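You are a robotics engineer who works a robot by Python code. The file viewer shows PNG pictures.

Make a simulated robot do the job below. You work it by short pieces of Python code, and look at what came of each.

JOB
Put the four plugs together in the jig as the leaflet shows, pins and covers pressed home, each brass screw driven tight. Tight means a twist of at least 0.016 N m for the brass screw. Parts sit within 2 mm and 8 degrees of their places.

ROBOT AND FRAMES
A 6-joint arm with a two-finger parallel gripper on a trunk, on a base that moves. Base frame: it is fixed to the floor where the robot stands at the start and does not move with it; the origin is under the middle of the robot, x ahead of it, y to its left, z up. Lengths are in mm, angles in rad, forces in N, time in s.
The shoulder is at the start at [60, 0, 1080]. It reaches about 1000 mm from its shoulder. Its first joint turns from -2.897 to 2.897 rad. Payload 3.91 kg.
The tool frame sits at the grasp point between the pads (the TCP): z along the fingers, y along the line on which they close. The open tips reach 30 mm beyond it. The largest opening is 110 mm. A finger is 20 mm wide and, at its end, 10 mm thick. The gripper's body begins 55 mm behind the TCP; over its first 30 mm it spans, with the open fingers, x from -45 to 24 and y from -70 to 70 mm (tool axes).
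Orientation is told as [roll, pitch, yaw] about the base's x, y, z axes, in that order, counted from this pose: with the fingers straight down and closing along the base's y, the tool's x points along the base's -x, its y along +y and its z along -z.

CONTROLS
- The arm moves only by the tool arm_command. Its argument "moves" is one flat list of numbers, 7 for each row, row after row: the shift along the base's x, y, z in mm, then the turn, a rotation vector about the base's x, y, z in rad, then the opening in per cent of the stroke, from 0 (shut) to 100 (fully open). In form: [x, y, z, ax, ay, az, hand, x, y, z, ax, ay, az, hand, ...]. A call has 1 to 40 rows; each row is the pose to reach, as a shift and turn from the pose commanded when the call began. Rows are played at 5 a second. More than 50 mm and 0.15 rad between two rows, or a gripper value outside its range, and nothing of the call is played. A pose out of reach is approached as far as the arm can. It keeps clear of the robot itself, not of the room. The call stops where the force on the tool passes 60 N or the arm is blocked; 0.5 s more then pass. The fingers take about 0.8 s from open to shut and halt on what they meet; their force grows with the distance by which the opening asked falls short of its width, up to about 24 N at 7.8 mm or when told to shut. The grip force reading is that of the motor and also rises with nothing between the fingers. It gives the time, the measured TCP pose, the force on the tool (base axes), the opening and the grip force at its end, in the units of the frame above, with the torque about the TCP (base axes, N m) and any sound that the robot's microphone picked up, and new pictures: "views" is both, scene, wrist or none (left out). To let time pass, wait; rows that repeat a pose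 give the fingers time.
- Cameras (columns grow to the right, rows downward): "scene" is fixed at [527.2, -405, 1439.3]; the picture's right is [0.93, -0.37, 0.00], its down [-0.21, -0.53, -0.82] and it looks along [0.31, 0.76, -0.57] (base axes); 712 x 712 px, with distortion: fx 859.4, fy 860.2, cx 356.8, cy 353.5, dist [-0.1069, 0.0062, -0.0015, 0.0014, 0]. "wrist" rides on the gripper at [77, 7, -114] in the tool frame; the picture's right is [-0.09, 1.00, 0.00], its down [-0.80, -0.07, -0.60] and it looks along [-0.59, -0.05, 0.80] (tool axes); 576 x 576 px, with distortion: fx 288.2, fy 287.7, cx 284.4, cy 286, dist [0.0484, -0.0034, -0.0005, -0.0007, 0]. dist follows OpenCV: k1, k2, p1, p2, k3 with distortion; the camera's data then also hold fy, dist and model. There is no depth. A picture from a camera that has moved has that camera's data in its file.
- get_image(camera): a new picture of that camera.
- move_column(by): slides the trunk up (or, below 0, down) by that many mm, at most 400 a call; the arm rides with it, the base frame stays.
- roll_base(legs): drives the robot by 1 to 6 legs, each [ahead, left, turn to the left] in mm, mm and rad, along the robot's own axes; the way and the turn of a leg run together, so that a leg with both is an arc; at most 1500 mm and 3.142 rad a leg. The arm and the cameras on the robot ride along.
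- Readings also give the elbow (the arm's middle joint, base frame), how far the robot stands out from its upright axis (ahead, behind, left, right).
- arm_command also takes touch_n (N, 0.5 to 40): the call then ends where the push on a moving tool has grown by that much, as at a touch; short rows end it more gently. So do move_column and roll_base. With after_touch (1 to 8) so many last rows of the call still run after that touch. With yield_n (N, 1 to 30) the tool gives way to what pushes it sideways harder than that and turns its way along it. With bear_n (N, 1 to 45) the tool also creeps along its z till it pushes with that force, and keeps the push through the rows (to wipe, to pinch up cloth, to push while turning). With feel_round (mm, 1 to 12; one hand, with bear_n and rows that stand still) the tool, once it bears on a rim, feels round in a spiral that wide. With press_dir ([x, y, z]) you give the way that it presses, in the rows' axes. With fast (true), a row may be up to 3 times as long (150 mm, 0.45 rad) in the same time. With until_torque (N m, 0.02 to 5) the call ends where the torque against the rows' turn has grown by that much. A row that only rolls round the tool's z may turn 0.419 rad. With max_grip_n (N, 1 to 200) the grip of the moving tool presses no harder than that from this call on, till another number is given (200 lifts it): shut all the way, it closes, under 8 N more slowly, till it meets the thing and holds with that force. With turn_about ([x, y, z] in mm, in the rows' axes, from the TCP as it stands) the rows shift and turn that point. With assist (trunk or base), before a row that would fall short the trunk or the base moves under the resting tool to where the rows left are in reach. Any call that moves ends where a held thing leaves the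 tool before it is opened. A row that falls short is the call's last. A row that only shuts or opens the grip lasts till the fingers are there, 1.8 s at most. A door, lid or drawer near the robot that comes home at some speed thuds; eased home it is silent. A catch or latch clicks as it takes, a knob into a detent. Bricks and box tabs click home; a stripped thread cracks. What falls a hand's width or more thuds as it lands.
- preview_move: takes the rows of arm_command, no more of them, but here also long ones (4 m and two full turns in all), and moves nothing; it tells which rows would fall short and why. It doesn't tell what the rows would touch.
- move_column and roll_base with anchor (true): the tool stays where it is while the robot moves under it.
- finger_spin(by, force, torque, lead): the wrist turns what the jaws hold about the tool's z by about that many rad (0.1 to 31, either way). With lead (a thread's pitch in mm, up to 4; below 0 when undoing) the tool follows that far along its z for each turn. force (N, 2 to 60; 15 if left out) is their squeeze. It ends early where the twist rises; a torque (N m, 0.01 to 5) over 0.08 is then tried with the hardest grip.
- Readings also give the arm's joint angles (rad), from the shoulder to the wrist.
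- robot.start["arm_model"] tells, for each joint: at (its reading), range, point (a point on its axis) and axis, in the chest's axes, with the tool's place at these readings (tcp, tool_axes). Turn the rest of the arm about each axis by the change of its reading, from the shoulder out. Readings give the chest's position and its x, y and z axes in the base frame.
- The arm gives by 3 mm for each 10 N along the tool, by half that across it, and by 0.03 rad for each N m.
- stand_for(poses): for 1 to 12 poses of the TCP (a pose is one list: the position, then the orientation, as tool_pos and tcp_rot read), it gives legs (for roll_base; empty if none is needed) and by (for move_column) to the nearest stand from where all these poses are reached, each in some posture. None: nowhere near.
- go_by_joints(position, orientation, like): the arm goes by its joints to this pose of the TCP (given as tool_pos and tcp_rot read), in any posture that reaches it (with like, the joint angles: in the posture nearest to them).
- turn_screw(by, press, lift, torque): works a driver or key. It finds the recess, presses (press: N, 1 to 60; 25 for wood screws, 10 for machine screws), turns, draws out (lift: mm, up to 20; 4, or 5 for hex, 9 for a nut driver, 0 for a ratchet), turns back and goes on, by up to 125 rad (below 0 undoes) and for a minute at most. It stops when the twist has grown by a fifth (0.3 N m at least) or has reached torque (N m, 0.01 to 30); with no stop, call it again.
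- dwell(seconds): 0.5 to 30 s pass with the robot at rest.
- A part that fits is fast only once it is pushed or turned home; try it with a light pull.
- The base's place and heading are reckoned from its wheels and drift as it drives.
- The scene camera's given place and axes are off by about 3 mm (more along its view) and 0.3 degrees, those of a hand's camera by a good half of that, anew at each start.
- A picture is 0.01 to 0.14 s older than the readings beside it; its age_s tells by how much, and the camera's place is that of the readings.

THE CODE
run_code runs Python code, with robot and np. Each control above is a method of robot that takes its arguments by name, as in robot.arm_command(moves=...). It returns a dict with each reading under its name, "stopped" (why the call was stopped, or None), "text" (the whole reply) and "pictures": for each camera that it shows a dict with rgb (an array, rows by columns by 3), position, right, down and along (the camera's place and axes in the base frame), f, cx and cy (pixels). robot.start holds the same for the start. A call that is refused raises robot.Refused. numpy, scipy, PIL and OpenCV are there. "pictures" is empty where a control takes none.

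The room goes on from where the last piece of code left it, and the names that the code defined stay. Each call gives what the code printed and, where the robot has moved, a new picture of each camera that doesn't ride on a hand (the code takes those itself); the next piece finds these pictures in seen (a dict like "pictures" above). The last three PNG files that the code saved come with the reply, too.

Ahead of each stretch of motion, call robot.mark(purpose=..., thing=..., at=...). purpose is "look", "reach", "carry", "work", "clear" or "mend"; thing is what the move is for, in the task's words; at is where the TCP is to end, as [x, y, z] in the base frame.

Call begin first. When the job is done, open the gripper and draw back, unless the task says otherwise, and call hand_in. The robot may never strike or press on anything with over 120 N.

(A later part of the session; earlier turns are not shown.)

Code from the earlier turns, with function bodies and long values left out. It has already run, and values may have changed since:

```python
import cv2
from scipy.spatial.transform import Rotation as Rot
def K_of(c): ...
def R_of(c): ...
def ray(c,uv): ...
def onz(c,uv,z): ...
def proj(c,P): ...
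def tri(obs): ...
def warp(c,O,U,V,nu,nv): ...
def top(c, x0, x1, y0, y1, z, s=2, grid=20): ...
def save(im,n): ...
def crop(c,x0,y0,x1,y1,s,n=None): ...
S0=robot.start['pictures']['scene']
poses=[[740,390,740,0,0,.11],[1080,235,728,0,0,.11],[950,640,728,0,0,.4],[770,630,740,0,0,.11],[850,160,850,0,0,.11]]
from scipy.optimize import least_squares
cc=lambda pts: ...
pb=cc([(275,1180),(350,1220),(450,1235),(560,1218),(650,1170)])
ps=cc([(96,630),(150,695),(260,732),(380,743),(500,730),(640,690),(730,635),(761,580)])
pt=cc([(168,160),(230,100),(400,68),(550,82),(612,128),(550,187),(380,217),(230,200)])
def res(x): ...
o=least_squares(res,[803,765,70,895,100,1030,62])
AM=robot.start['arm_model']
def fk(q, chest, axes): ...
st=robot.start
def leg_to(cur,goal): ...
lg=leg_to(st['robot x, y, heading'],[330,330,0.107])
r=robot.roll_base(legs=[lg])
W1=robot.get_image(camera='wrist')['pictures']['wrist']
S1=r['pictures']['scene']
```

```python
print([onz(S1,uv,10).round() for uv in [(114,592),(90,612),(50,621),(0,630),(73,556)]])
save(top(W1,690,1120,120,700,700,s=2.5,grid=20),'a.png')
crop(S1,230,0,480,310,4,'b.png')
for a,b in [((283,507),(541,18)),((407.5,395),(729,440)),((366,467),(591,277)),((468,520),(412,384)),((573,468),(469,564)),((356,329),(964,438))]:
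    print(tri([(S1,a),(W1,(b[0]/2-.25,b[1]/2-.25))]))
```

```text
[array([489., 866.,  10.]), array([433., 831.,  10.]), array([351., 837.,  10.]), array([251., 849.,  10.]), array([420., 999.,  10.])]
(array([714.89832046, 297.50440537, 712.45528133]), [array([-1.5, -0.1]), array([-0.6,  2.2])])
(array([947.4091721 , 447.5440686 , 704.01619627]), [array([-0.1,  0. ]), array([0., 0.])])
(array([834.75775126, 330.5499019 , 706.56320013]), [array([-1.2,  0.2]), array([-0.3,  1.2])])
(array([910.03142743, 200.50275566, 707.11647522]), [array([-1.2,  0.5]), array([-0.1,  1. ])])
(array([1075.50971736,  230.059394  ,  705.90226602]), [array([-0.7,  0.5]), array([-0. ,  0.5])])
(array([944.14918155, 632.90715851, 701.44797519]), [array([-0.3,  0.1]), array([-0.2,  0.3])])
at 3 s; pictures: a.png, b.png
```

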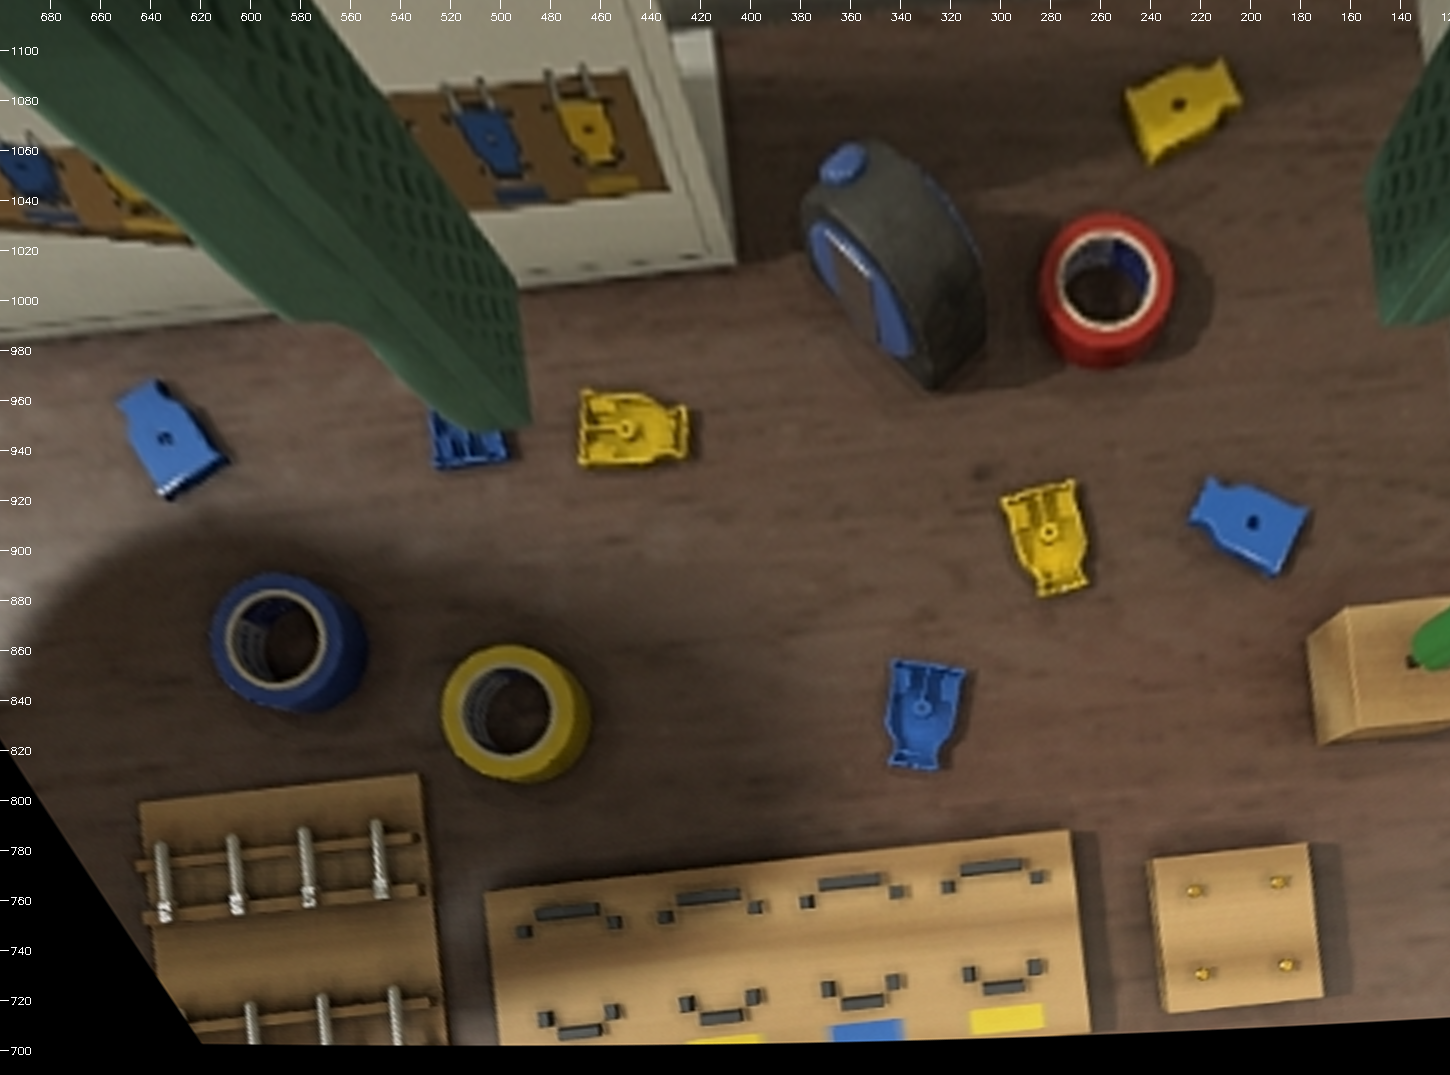

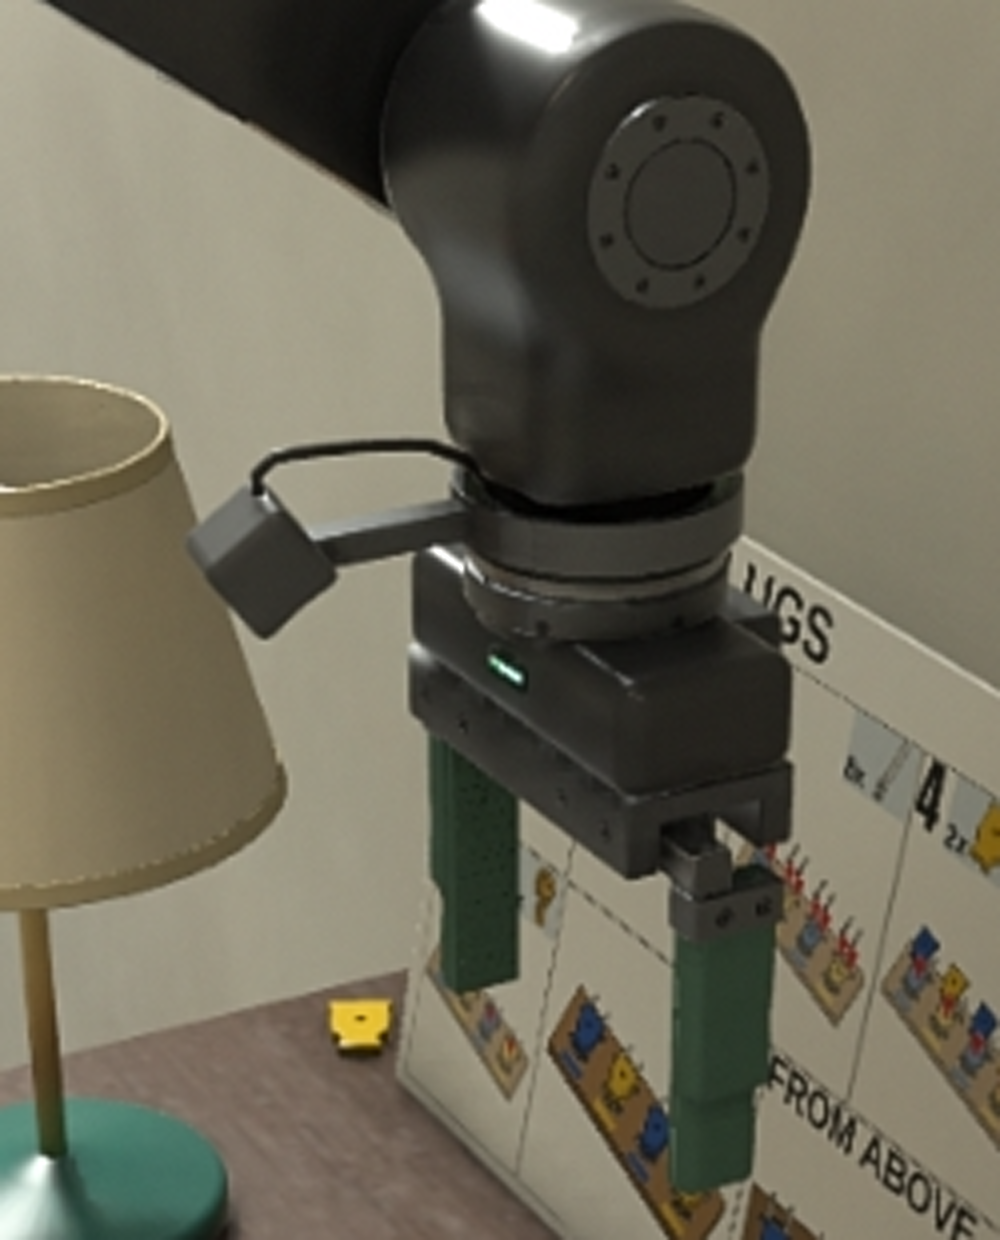

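```python
R0=np.diag([-1.,1,-1])
def Rof(rpy): return Rot.from_euler('xyz',rpy).as_matrix()@R0
def Ryaw(yaw,pitch=0,roll=0): return Rot.from_euler('xyz',[roll,pitch,yaw]).as_matrix()@R0
class St: pass
G=St(); G.last=r; G.p=np.array(r['tool_pos']); G.R=Rof(r['tcp_rot']); G.o=110.; G.log=[]; G.pics=[]
def upd(r,show=True):
    G.last=r; G.mp=np.array(r['tool_pos']); G.mR=Rof(r['tcp_rot'])
    G.log.append({k:v for k,v in r.items() if k not in('pictures',)})
    if 'wrist' in r['pictures']:
        c=r['pictures']['wrist']; c['tp']=G.mp.copy(); c['tR']=G.mR.copy(); c['cp']=G.p.copy(); c['cR']=G.R.copy(); c['width']=r['width']; G.pics.append(c); G.W=c
    if show:
        ex=[l for l in r['text'].split('\n') if l.split(':')[0] not in('time','tool_pos','tcp_rot','ft_force','torque','width','grip_force','joint angles','elbow','trunk travel left (down, up)','robot x, y, heading','stands out','chest position','chest axes')]
        print('t',r['time'],'pos',r['tool_pos'],'rot',r['tcp_rot'],'F',r['ft_force'],'T',r['torque'],'w',r['width'],'gf',r['grip_force'],'| cmd',G.p.round(1),'stop:',r['stopped'],ex,'pic',len(G.pics)-1)
def rows_for(way,speed=200,rspeed=0.6,ease=True):
    # way: list of (p,R,opening mm); piecewise linear, eased at both ends
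    P=[G.p]+[np.array(w[0],float) for w in way]; Rs=[G.R]+[w[1] for w in way]; O=[G.o]+[w[2] for w in way]
    T=[0]
    for i in range(len(way)):
        a=np.linalg.norm(Rot.from_matrix(Rs[i+1]@Rs[i].T).as_rotvec())
        sp=way[i][3] if len(way[i])>3 else speed
        T.append(T[-1]+max(np.linalg.norm(P[i+1]-P[i])/sp,a/rspeed,1e-3))
    n=max(1,int(np.ceil(T[-1]/0.2)))
    if ease and n>=3:
        wts=np.array([.5]+[1.]*(n-1)+[.5])
    else: wts=np.ones(n)
    ts=np.cumsum(wts)/wts.sum()*T[-1]
    out=[]
    for t in ts:
        i=min(np.searchsorted(T,t-1e-9)-1,len(way)-1); i=max(i,0); s=min(1,(t-T[i])/(T[i+1]-T[i]))
        p=P[i]+(P[i+1]-P[i])*s
        R=Rot.from_rotvec(Rot.from_matrix(Rs[i+1]@Rs[i].T).as_rotvec()*s).as_matrix()@Rs[i]
        out.append((p,R,O[i]+(O[i+1]-O[i])*s))
    return out
def flat(rows):
    m=[]
    for p,R,o in rows: m+=list(p-G.p)+list(Rot.from_matrix(R@G.R.T).as_rotvec())+[float(np.clip(o/1.1,0,100))]
    return [float(x) for x in m]
def play(rows,views='wrist',show=True,**kw):
    r=robot.arm_command(moves=flat(rows),views=views,**kw)
    G.o=rows[-1][2]
    if r['stopped'] or 'bear_n' in kw or 'yield_n' in kw:
        G.p=np.array(r['tool_pos']); G.R=Rof(r['tcp_rot']) if ('yield_n' in kw or 'touch_n' not in kw and 'bear_n' not in kw) else rows[-1][1]
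    else: G.p=rows[-1][0].copy(); G.R=rows[-1][1].copy()
    upd(r,show); return r
def go(way,speed=200,rspeed=0.6,views='wrist',**kw): return play(rows_for(way,speed,rspeed),views=views,**kw)
def ltop(c,cen,yaw,z,hx=35,hy=35,s=12,grid=5):
    # local view from above; up = direction yaw, left = +90 deg
    ex=np.array([np.cos(yaw),np.sin(yaw),0]);ey=np.array([-np.sin(yaw),np.cos(yaw),0])
    O=np.array([cen[0],cen[1],z])+ex*hx+ey*hy
    im=warp(c,O,-ey/s,-ex/s,int(2*hy*s),int(2*hx*s)).copy()
    if grid:
        for k in np.arange(-(hy//grid)*grid,hy+.1,grid):
            u=int(round((hy-k)*s)); cv2.line(im,(u,0),(u,8),(255,255,255),1); cv2.putText(im,'%d'%k,(u-8,20),0,0.4,(255,255,255),1)
            for j in np.arange(-(hx//grid)*grid,hx+.1,grid):
                v=int(round((hx-j)*s)); cv2.circle(im,(u,v),2 if (j==0 or k==0) else 1,(255,0,0) if (j==0 or k==0) else (255,255,255),-1)
        for j in np.arange(-(hx//grid)*grid,hx+.1,grid):
            v=int(round((hx-j)*s)); cv2.putText(im,'%d'%j,(4,v+4),0,0.4,(255,255,255),1)
    return im
robot.mark(purpose='reach',thing='blue plug base',at=[835,331,732])
r=go([([835,331,775],Ryaw(-0.12),52)])
crop(G.W,100,0,476,340,3,'w.png')
save(ltop(G.W,[835,331],-0.12,705,s=14),'a.png')
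```

```text
t 5.7 pos [835.4, 330.8, 774.0] rot [-0.006, 0.002, -0.121] F [0.0, -1.2, -0.7] T [0.0, -0.01, 0.0] w 51.9 gf 0.1 | cmd [835. 331. 775.] stop: None ["joints allow a turn about the tool's z of: [2.618, -3.142]"] pic 0
at 6 s; pictures: scene, w.png, a.png
```

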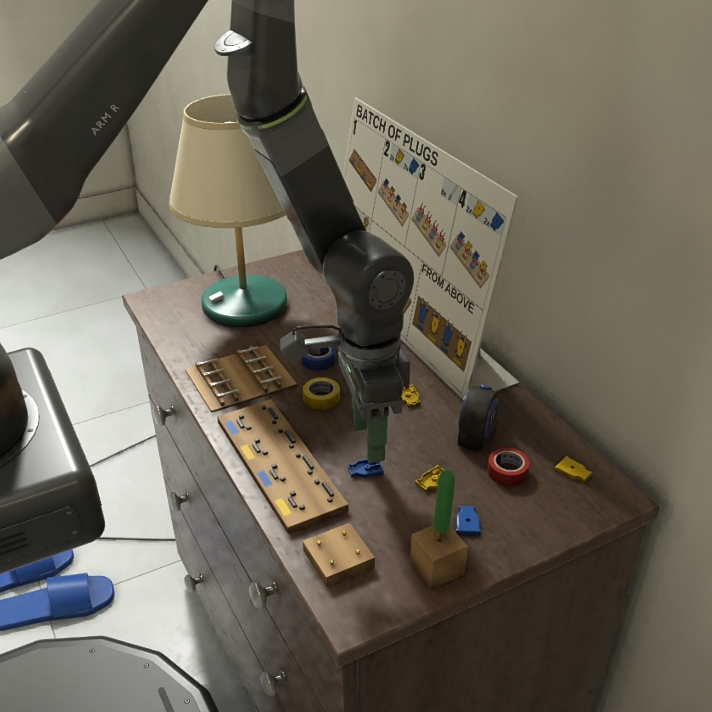

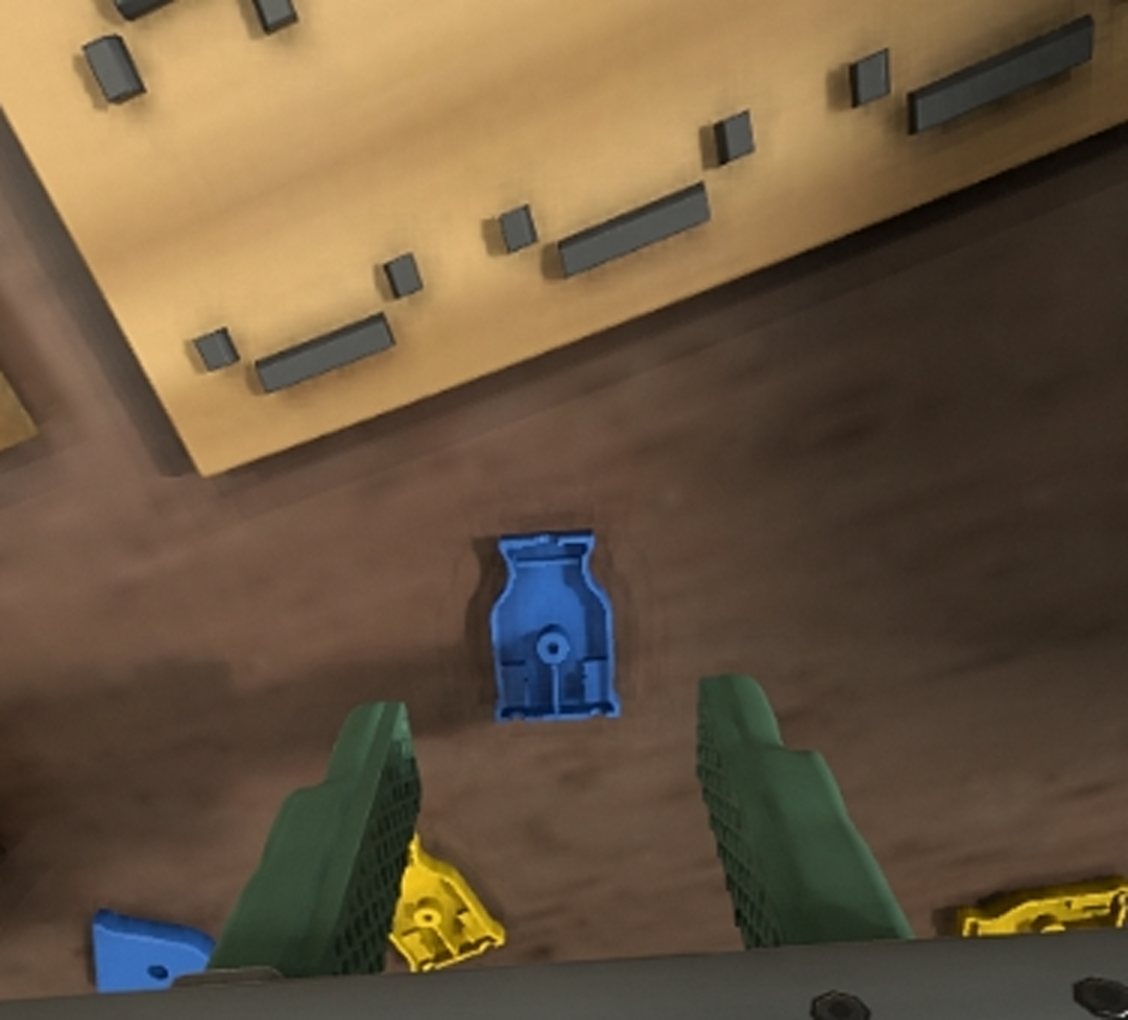

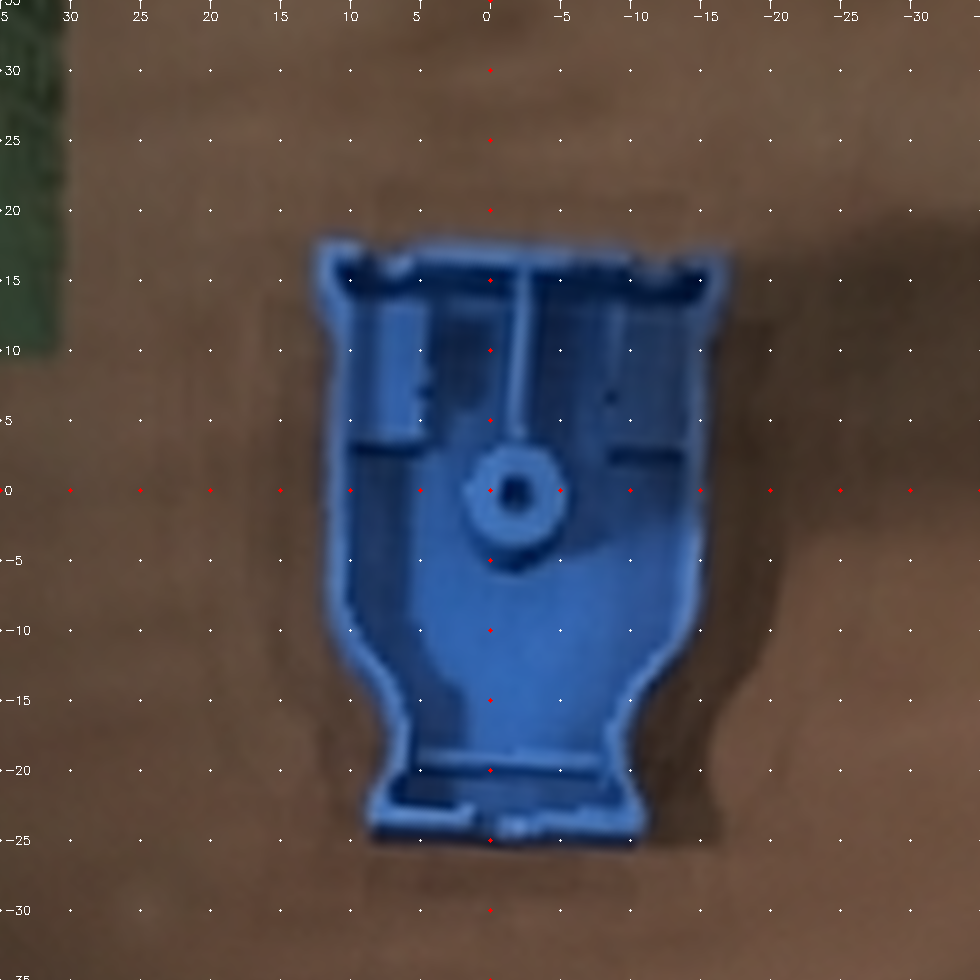

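```python
c=G.W
def camtool(c):
    return c['tR'].T@(np.array(c['position'])-c['tp']), R_of(c)@c['tR']
print(camtool(c))
L=G.last; f=fk(L['joint angles'],L['chest position'],L['chest axes']); print(f[2],Rot.from_matrix(f[3]@R0).as_euler('xyz'),L['joint angles'],L['chest axes'],L['chest position'])
def draw(c,pts,x0,y0,x1,y1,s,col=(255,0,0),im=None,line=False):
    if im is None: im=crop(c,x0,y0,x1,y1,s).copy()
    uv=(proj(c,np.array(pts))-[x0,y0]+.5)*s-.5
    if line: cv2.polylines(im,[np.round(uv*16).astype(np.int32)],False,col,1,cv2.LINE_AA,4)
    else:
        for u in uv: cv2.circle(im,(int(round(u[0])),int(round(u[1]))),2,col,-1)
    return im
T2B=lambda c,P: np.array(P,float)@c['tR'].T+c['tp']
h=c['width']/2
pts=[[x,s_*(h+t),30] for x in(10,-10) for s_ in(1,-1) for t in(0,5,10)]
save(draw(c,T2B(c,pts),190,200,390,330,7),'a.png')
hb=(100+553/3-.33,648/3-.33)
print(tri([(c,hb),(W1,(590.5/2-.25,283/2-.25))]))
save(ltop(c,[760,345],0.107,712,hx=40,hy=75,s=10),'b.png')
```

```text
(array([  77.86723938,    5.68564258, -114.98067881]), array([[-8.68909871e-02,  9.96284624e-01, -7.51456809e-04],
       [-8.00214572e-01, -7.02285805e-02, -5.95590972e-01],
       [-5.93291646e-01, -5.11710638e-02,  8.03336508e-01]]))
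[834.01574559 331.15785526 775.34425483] [-0.00467253 -0.00024574 -0.12148915] [-0.024, 1.063, 0.0, 1.693, -0.012, 0.386, 0.272] [[0.9933, 0.1152, -0.0014], [-0.1152, 0.9933, 0.0], [0.0014, 0.0001, 1.0]] [329.6, 328.4, 1079.7]
(array([837.39092228, 329.92004068, 699.55161135]), [array([1.8, 0.6]), array([-0.8, -0.6])])
at 6 s; pictures: a.png, b.png
```

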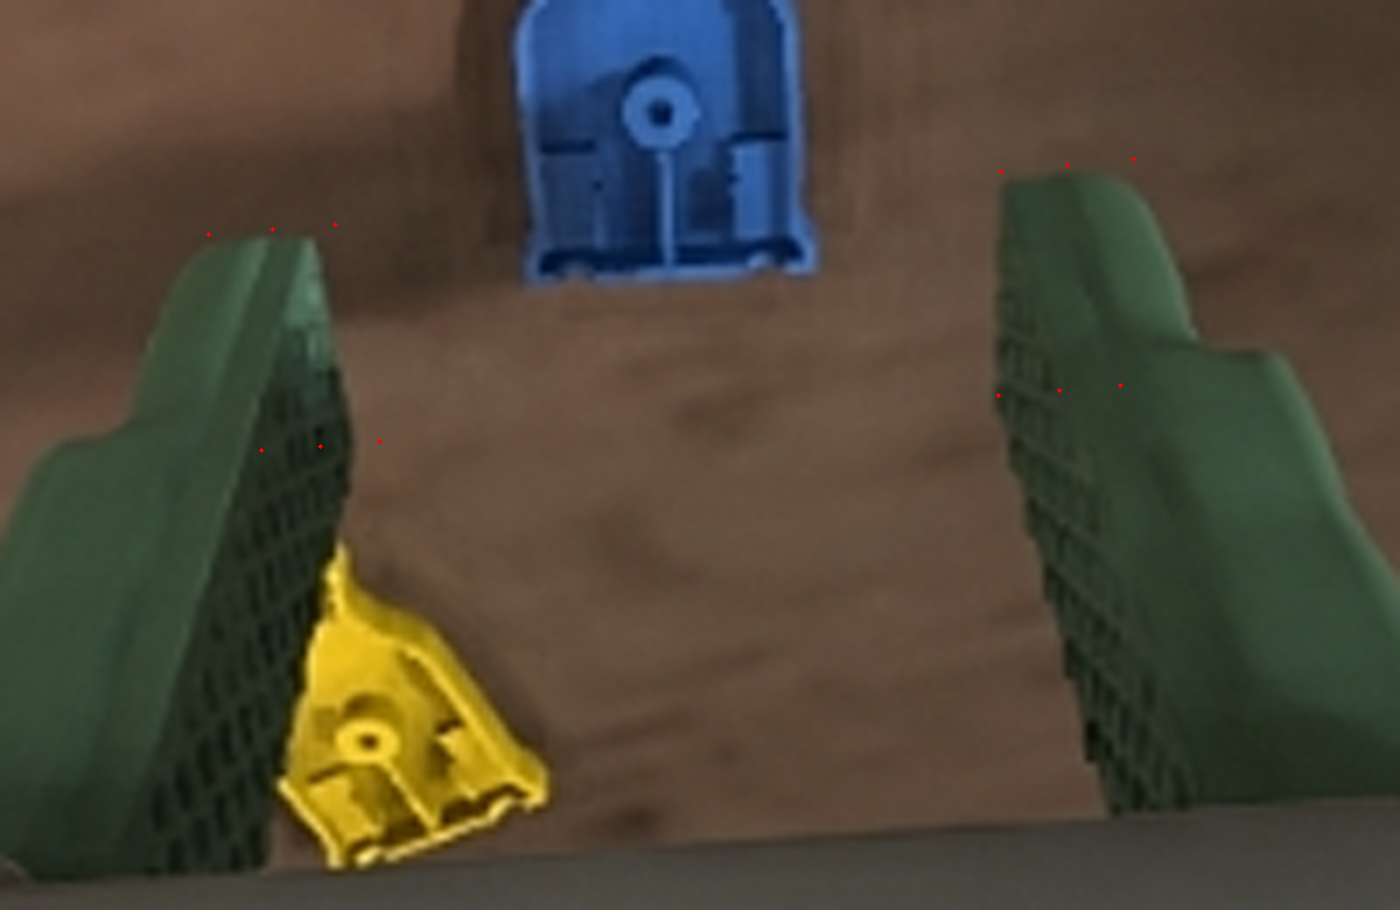

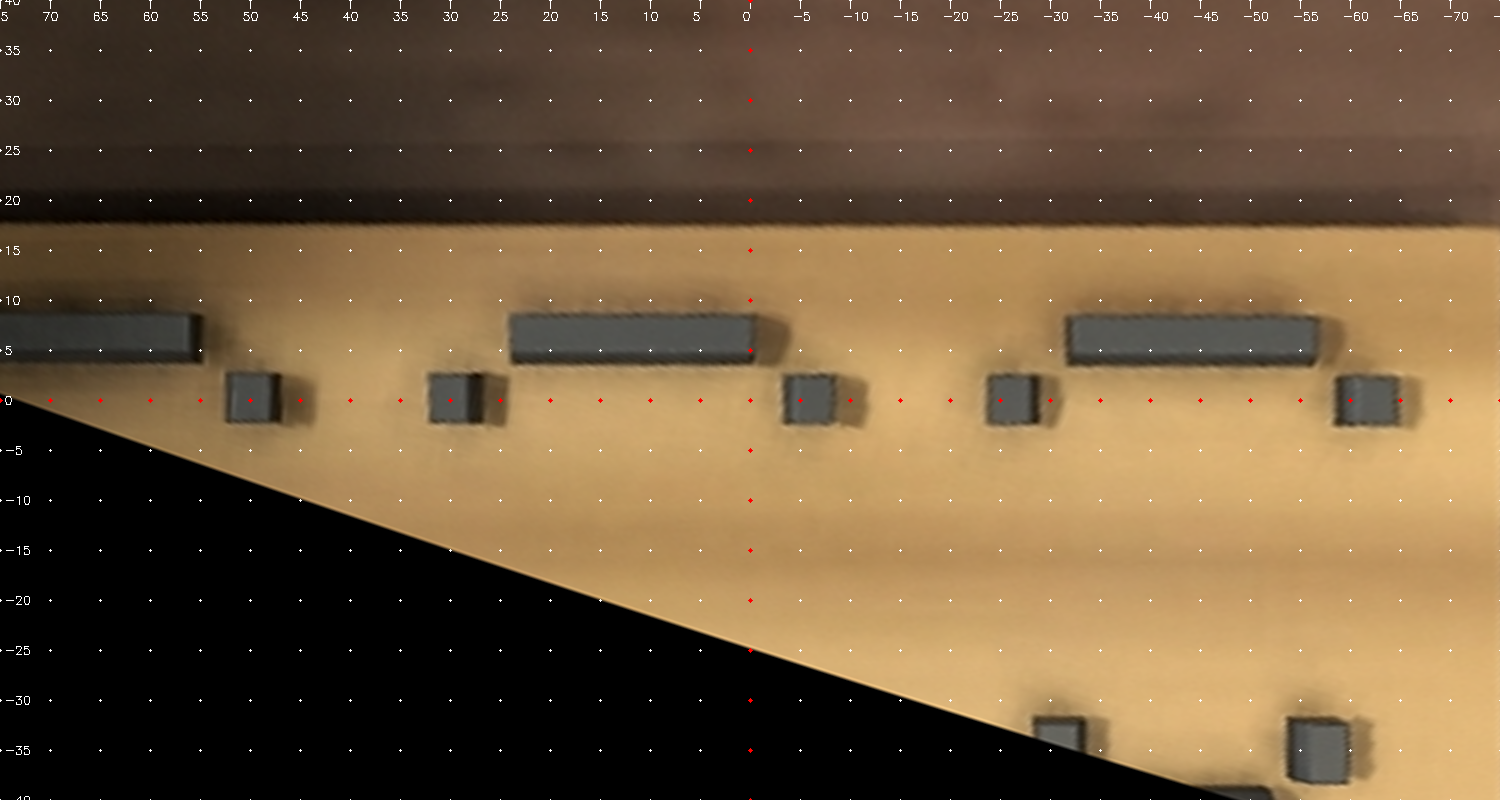

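```python
def loc(cen,yaw,a,b): return np.array([cen[0]+a*np.cos(yaw)-b*np.sin(yaw),cen[1]+a*np.sin(yaw)+b*np.cos(yaw)])
boss=loc([835,331],-0.12,-0.2,-1.8); yw=-0.146
g=loc(boss,yw,-1.5,0); print(boss,g)
r=go([([g[0],g[1],738],Ryaw(yw),40)],speed=100)
r=go([([g[0],g[1],726],Ryaw(yw),40)],speed=8,touch_n=2.5)
c=G.W
for c,L in zip(G.pics,G.log):
    f=fk(L['joint angles'],L['chest position'],L['chest axes'])
    print('cam in read tool',camtool(c)[0].round(2),'cam in fk tool',(f[3].T@(c['position']-f[2])).round(2),'fk',f[2].round(1),'cam',c['position'])
crop(G.W,190,150,390,330,6,'a.png')
```

```text
[834.5859563 329.2368869] [833.10191492 329.45510969]
t 6.7 pos [832.7, 328.4, 738.0] rot [-0.004, 0.004, -0.146] F [-0.8, -0.1, -0.7] T [-0.02, -0.01, -0.01] w 39.9 gf 0.2 | cmd [833.1 329.5 738. ] stop: None ["joints allow a turn about the tool's z of: [2.618, -3.316]"] pic 1
t 8.9 pos [833.1, 329.8, 729.2] rot [-0.004, 0.004, -0.146] F [-0.9, -0.1, -0.4] T [0.04, -0.02, -0.01] w 39.9 gf 0.0 | cmd [833.1 329.8 729.2] stop: stopped in row 8: the force on the tool changed by as much as was asked; the commanded pose now lies on the row's line, as far along as the tool got ["joints allow a turn about the tool's z of: [2.618, -3.316]", "stopped in row 8: the force on the tool changed by as much as was asked; the commanded pose now lies on the row's line, as far along as the tool got"] pic 2
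cam in read tool [  77.87    5.69 -114.98] cam in fk tool [  76.19    5.61 -113.8 ] fk [834.  331.2 775.3] cam [759.1 346.5 889.1]
cam in read tool [  76.04    7.63 -115.63] cam in fk tool [  75.15    6.44 -113.97] fk [832.1 329.6 739.8] cam [759.1 347.4 853.9]
cam in read tool [  77.94    7.45 -115.42] cam in fk tool [  76.17    6.87 -113.76] fk [831.6 330.6 731. ] cam [757.6 348.9 844.9]
at 9 s; pictures: scene, a.png
```

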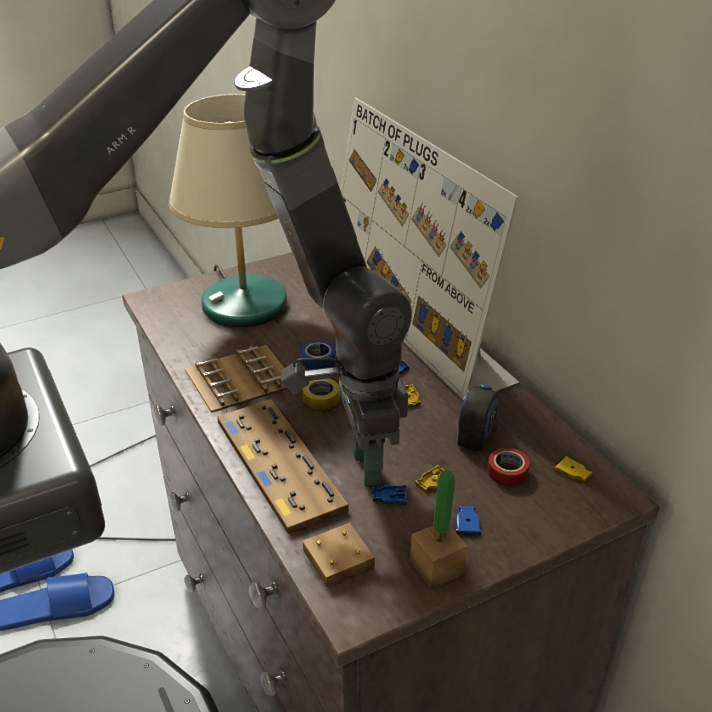

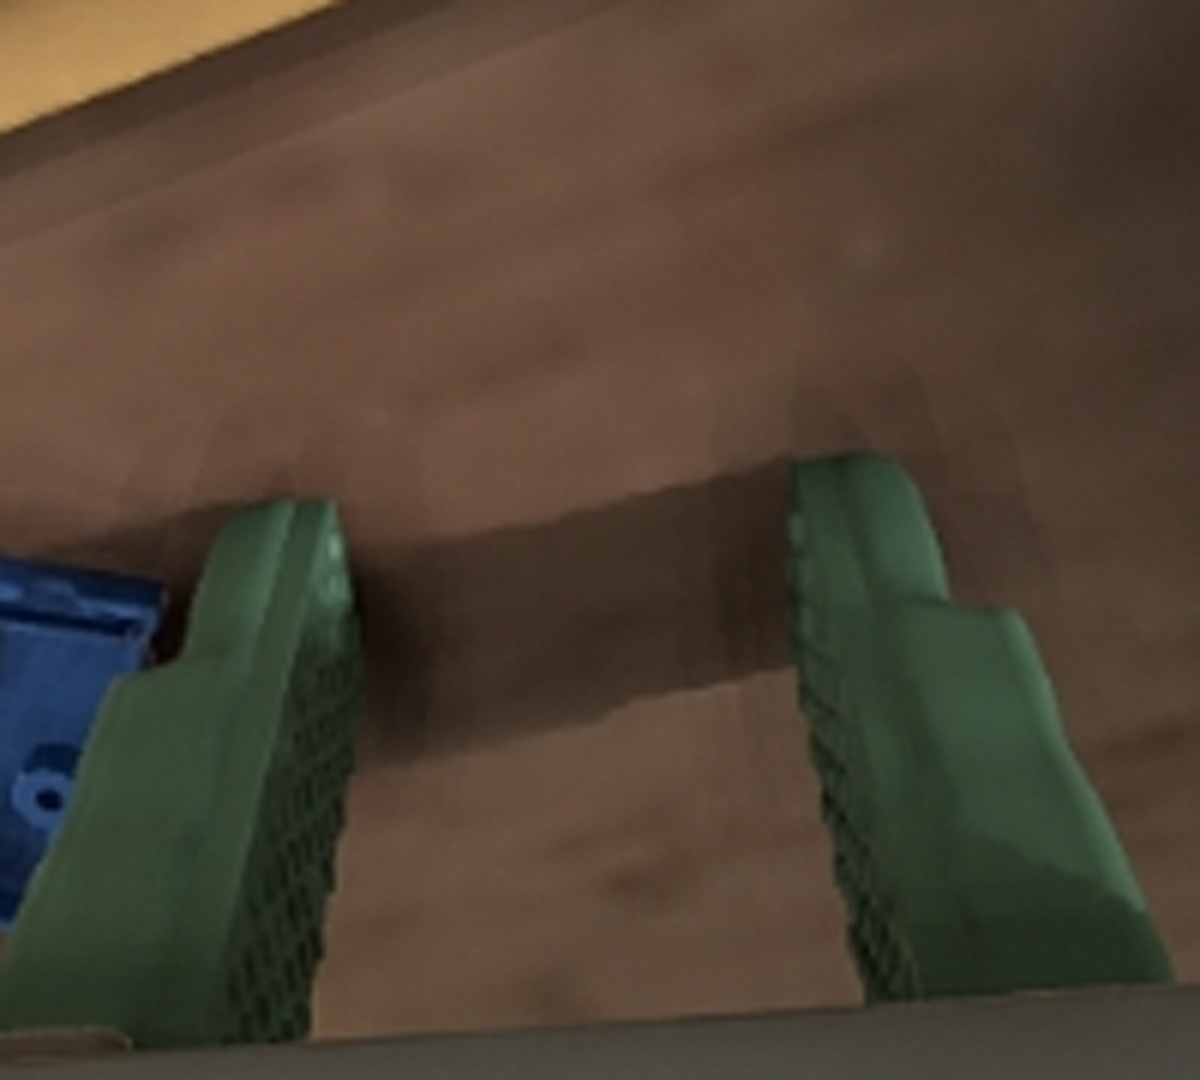

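```python
crop(G.pics[1],130,120,400,340,5,'a.png')
crop(G.pics[2],130,120,400,340,5,'b.png')
print(G.log[1]['text']);print(G.log[2]['text'])
```

```text
time: 6.7
tool_pos: [832.7, 328.4, 738.0]
tcp_rot: [-0.004, 0.004, -0.146]
ft_force: [-0.8, -0.1, -0.7]
torque: [-0.02, -0.01, -0.01]
width: 39.9
grip_force: 0.2
joint angles: [-0.021, 1.148, 0.0, 1.669, -0.014, 0.328, 0.295]
elbow: [755.2, 385.2, 1301.3]
joints allow a turn about the tool's z of: [2.618, -3.316]
trunk travel left (down, up): [-495.0, 45.0]
robot x, y, heading: [328.8, 328.4, 0.116]
stands out: [549.0, 280.0, 280.0, 280.0]
chest position: [329.7, 328.4, 1079.7]
chest axes: [[0.9933, 0.1152, -0.0015], [-0.1152, 0.9933, 0.0], [0.0015, 0.0001, 1.0]]
time: 8.9
tool_pos: [833.1, 329.8, 729.2]
tcp_rot: [-0.004, 0.004, -0.146]
ft_force: [-0.9, -0.1, -0.4]
torque: [0.04, -0.02, -0.01]
width: 39.9
grip_force: 0.0
joint angles: [-0.023, 1.169, 0.0, 1.662, -0.012, 0.314, 0.295]
elbow: [763.4, 388.6, 1293.6]
joints allow a turn about the tool's z of: [2.618, -3.316]
trunk travel left (down, up): [-495.0, 45.0]
robot x, y, heading: [328.8, 328.4, 0.116]
stands out: [549.0, 280.0, 280.0, 280.0]
chest position: [329.7, 328.5, 1079.7]
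chest axes: [[0.9933, 0.1152, -0.0015], [-0.1152, 0.9933, 0.0], [0.0015, 0.0002, 1.0]]
stopped in row 8: the force on the tool changed by as much as was asked; the commanded pose now lies on the row's line, as far along as the tool got
at 9 s; pictures: a.png, b.png
```

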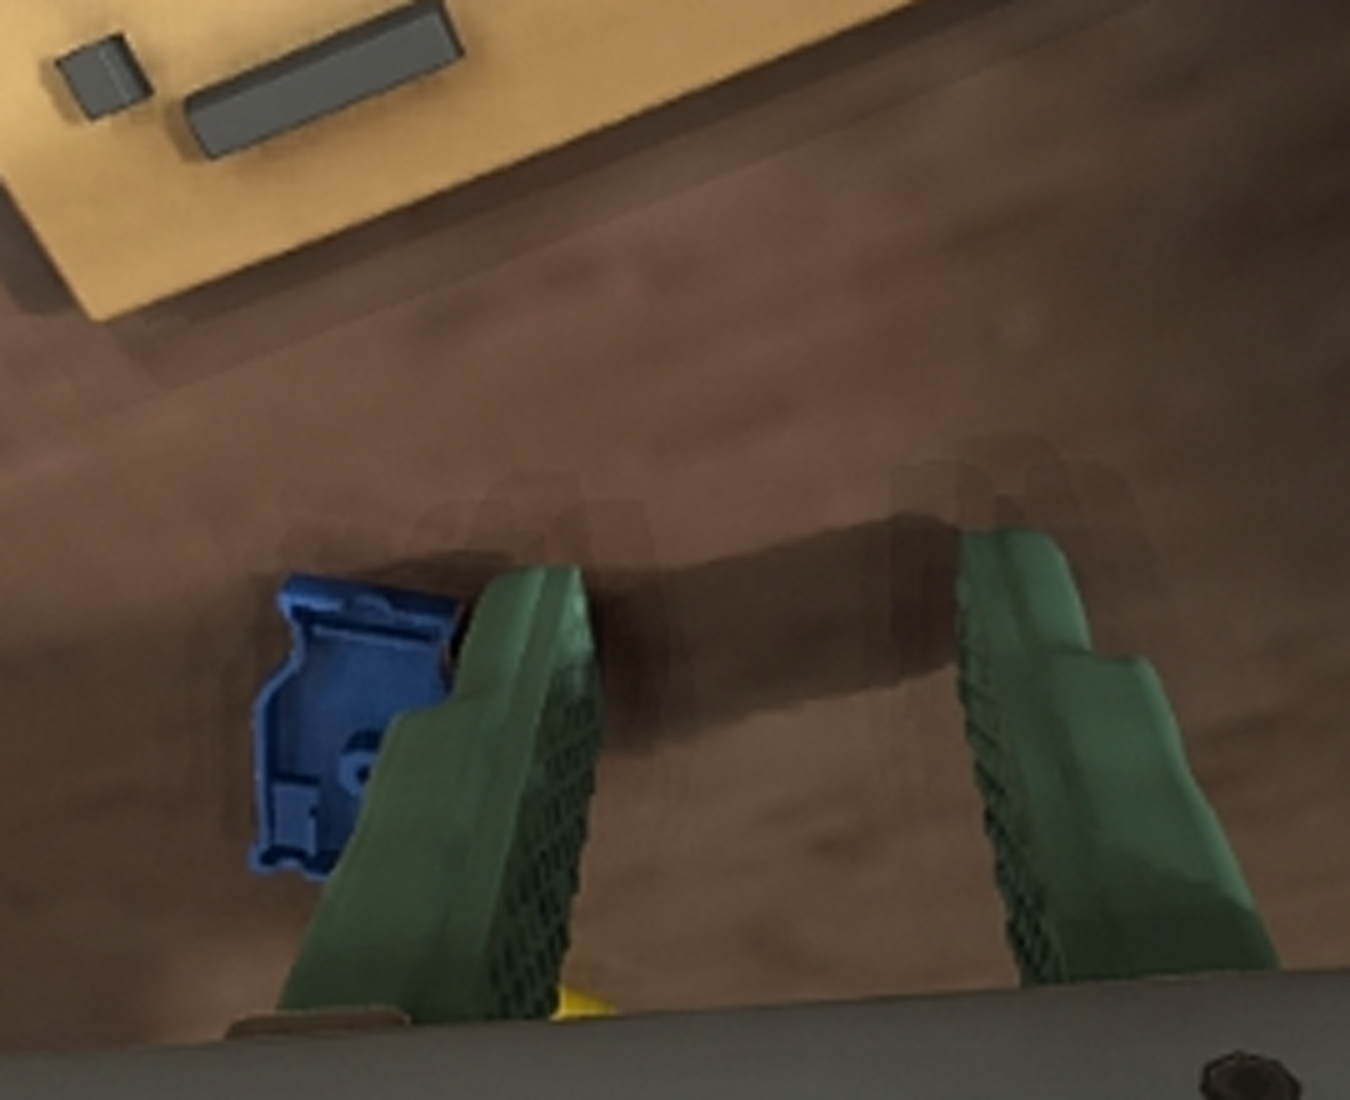

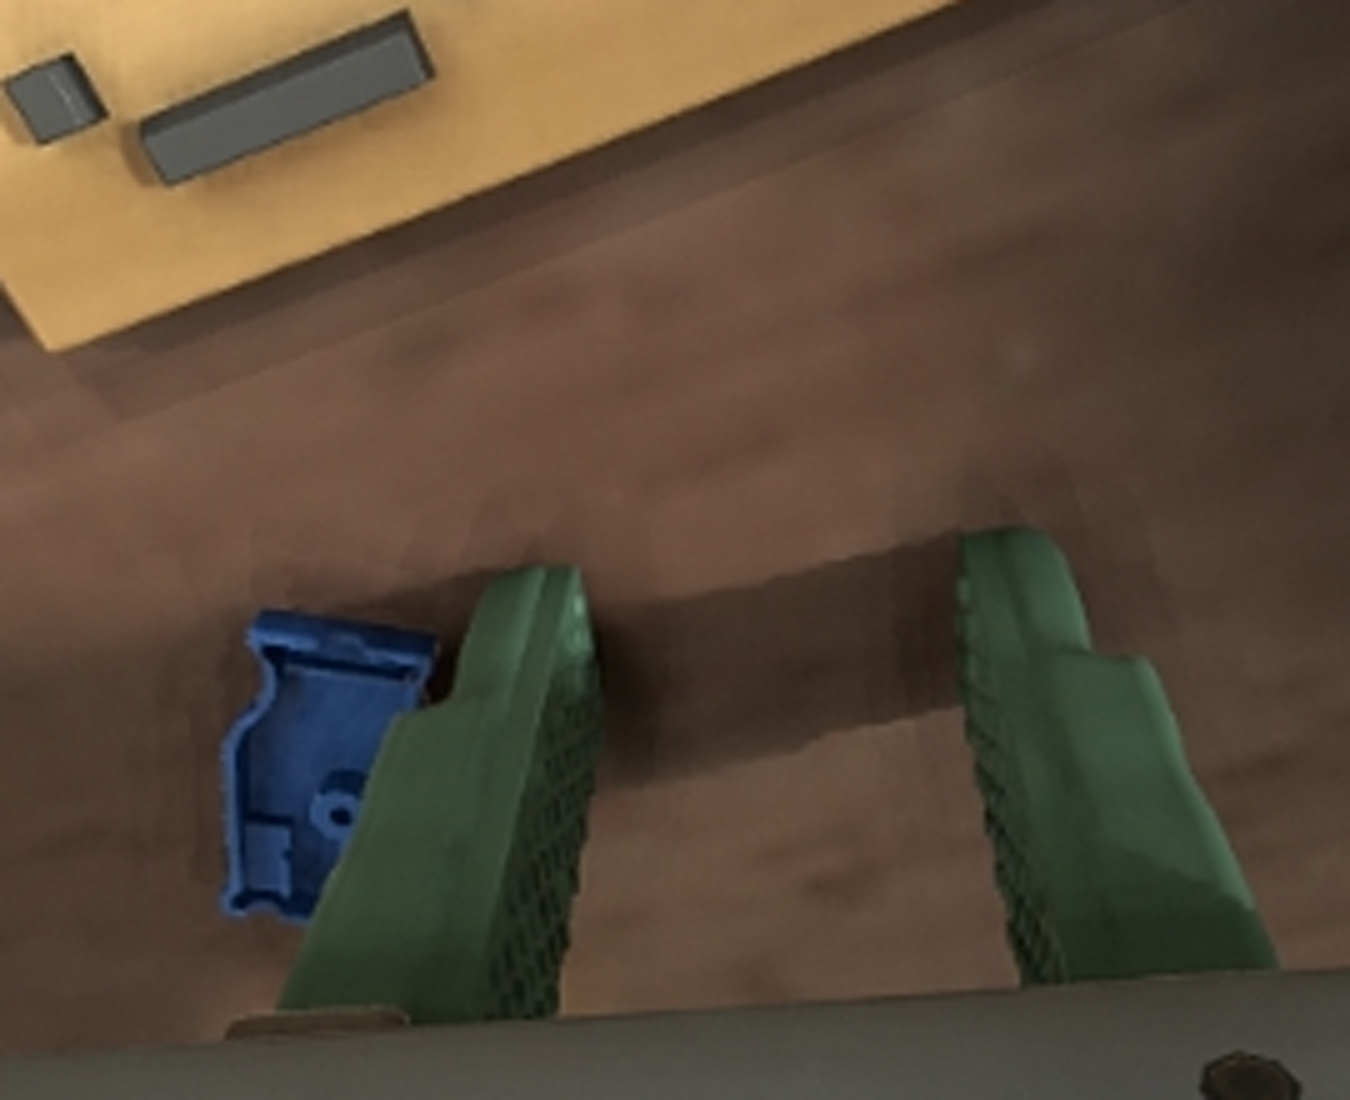

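```python
def px(x0,y0,s,u,v): return (x0+(u+.5)/s-.5,y0+(v+.5)/s-.5)
b=onz(G.W,px(130,120,5,339,816),706);print(b)
save(ltop(G.W,b,-0.35,706,s=12),'a.png')
for c in G.pics: 
    print(c['cp'],c['tp'],c['position'])
print(onz(G.pics[0],px(100,0,3,206,477),712),onz(G.pics[1],px(130,120,5,98,322),712),onz(G.pics[2],px(130,120,5,54,352),712))
```

```text
[842.56103299 275.11816746 706.        ]
[835. 331. 775.] [835.4 330.8 774. ] [759.1 346.5 889.1]
[833.10191492 329.45510969 738.        ] [832.7 328.4 738. ] [759.1 347.4 853.9]
[833.1 329.8 729.2] [833.1 329.8 729.2] [757.6 348.9 844.9]
[785.22106671 272.47656519 712.        ] [786.2245801  273.27997154 712.        ] [784.70705345 274.57566477 712.        ]
at 9 s; pictures: a.png
```

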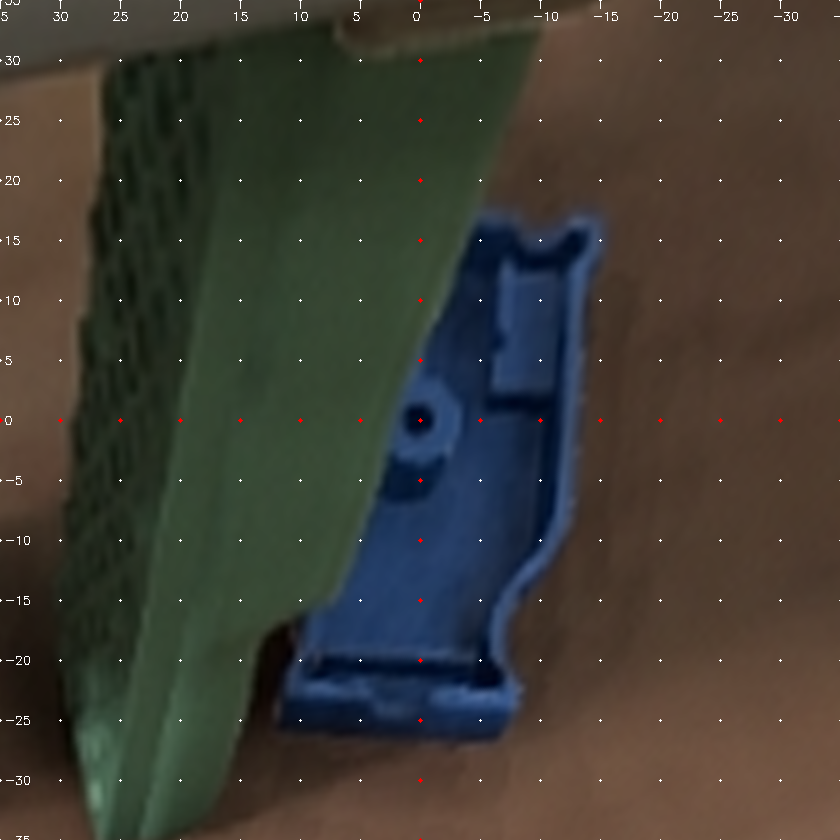

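```python
CT=np.array([77.0,6.8,-114.2]); CR=np.mean([camtool(c)[1] for c in G.pics],0); u_,s_,v_=np.linalg.svd(CR); CR=u_@v_
def camat(c,p=None,R=None):
    p=c['cp'] if p is None else p; R=c['cR'] if R is None else R
    d=dict(c); d['position']=p+R@CT; A=CR@R.T; d['right'],d['down'],d['along']=A; return d
def play(rows,views='wrist',show=True,**kw):
    p0=G.p.copy()
    r=robot.arm_command(moves=flat(rows),views=views,**kw)
    G.o=rows[-1][2]; m=np.array(r['tool_pos'])
    if 'yield_n' in kw or 'feel_round' in kw: G.p=m; G.R=Rof(r['tcp_rot'])
    elif 'bear_n' in kw:
        G.R=rows[-1][1].copy(); z=G.R[:,2]; G.p=rows[-1][0]+z*((m-rows[-1][0])@z)
    elif r['stopped']:
        P=[p0]+[x[0] for x in rows]; best=None
        for i in range(len(rows)):
            d=P[i+1]-P[i]; s=np.clip((m-P[i])@d/max(d@d,1e-9),0,1); q=P[i]+s*d; e=np.linalg.norm(q-m)
            if best is None or e<best[0]: best=(e,q,rows[i][1])
        G.p=best[1] if best[0]<4 else m; G.R=best[2].copy()
    else: G.p=rows[-1][0].copy(); G.R=rows[-1][1].copy()
    upd(r,show); return r
G.p=np.array([833.1,329.46,729.6]); G.pics[2]['cp']=G.p.copy()
print(onz(camat(G.pics[0]),px(100,0,3,206,477),712),onz(camat(G.pics[1]),px(130,120,5,98,322),712),onz(camat(G.pics[2]),px(130,120,5,54,352),712))
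b=onz(camat(G.W),px(130,120,5,339,816),706); print(b)
yw=-0.42; g=loc(b,yw,-1.5,0)
robot.mark(purpose='mend',thing='blue plug base that shifted',at=[g[0],g[1],731])
r=go([([833.1,328,750],G.R,42),([g[0],g[1]+3,752],Ryaw(yw),42),([g[0],g[1],742],Ryaw(yw),42)],speed=90)
save(ltop(camat(G.W),g,yw,706,s=14),'a.png')
```

```text
[785.7398737 273.8280885 712.       ] [785.51221648 274.95827185 712.        ] [785.40997404 274.13850558 712.        ]
[842.98391724 274.50478159 706.        ]
t 10.7 pos [841.4, 275.5, 742.9] rot [-0.003, 0.003, -0.416] F [-0.6, 0.0, 1.0] T [0.02, 0.02, -0.01] w 42.0 gf 0.0 | cmd [841.6 275.1 742. ] stop: None ["joints allow a turn about the tool's z of: [2.443, -3.316]"] pic 3
at 11 s; pictures: scene, a.png
```

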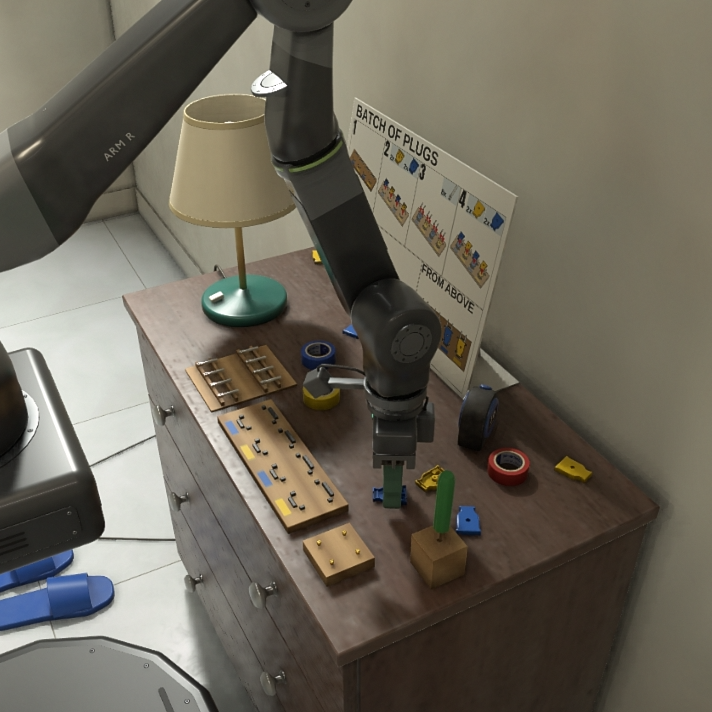

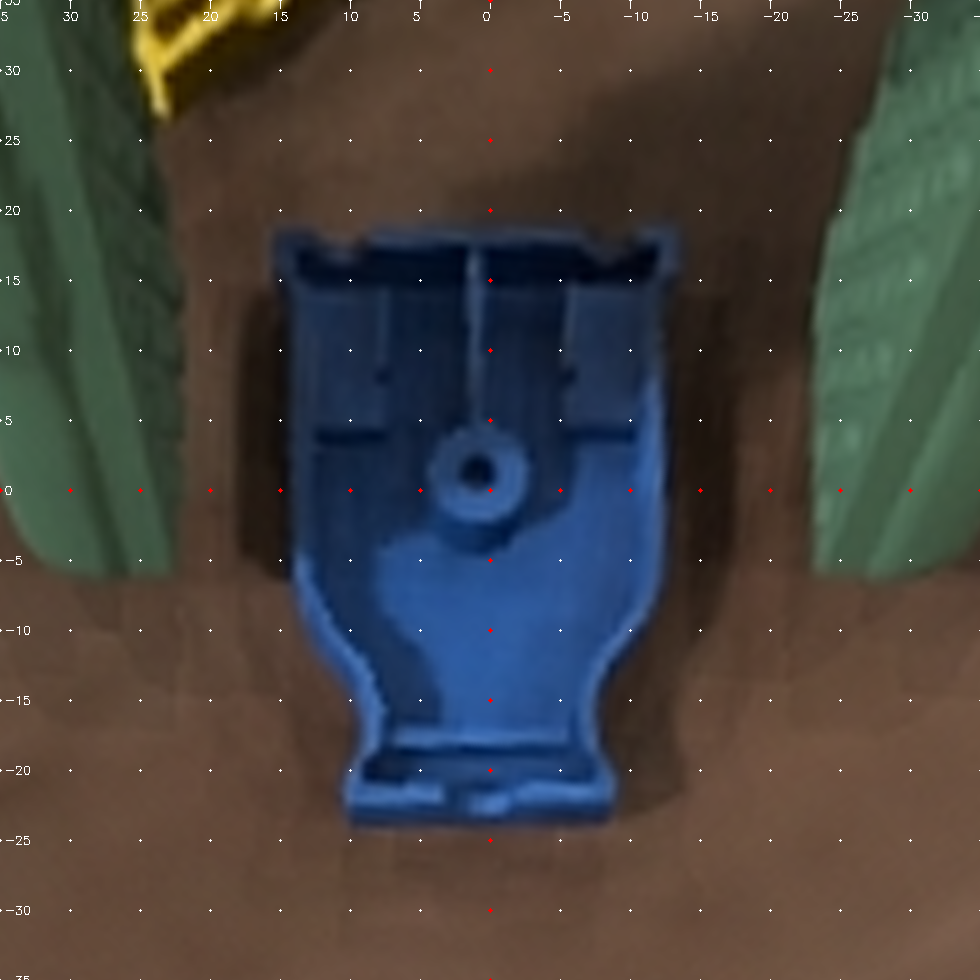

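```python
g2=loc(g,yw,0,1.3)
robot.mark(purpose='reach',thing='blue plug base',at=[g2[0],g2[1],730.8])
rows=rows_for([([g2[0],g2[1],730.8],Ryaw(yw),36)],speed=30)
rows+=[(rows[-1][0],rows[-1][1],0)]
r=play(rows)
JY=0.107
n2=loc([760,345],JY,-14-1.5,11.8)
robot.mark(purpose='carry',thing='blue plug base',at=[n2[0],n2[1],743])
if 22<r['width']<29:
    r=go([([g2[0]-3,g2[1]+2,765],Ryaw(yw),0),([n2[0]+3,n2[1]-2,768],Ryaw(JY),0),([n2[0],n2[1],754],Ryaw(JY),0)],speed=130)
save(ltop(camat(G.W),n2,JY,712,s=14),'a.png')
crop(G.W,170,130,410,330,5,'b.png')
```

```text
t 12.2 pos [842.8, 276.4, 731.3] rot [-0.003, 0.001, -0.417] F [0.0, 0.6, 1.0] T [0.02, -0.03, -0.02] w 26.6 gf 24.3 | cmd [842.1 276.3 730.8] stop: None ["joints allow a turn about the tool's z of: [2.443, -3.491]"] pic 4
t 14.3 pos [742.7, 355.4, 755.0] rot [0.002, 0.001, 0.108] F [0.1, -0.4, 0.1] T [-0.02, -0.02, -0.01] w 26.6 gf 24.2 | cmd [743.3 355.1 754. ] stop: None ["joints allow a turn about the tool's z of: [2.793, -3.316]"] pic 5
at 14 s; pictures: scene, a.png, b.png
```

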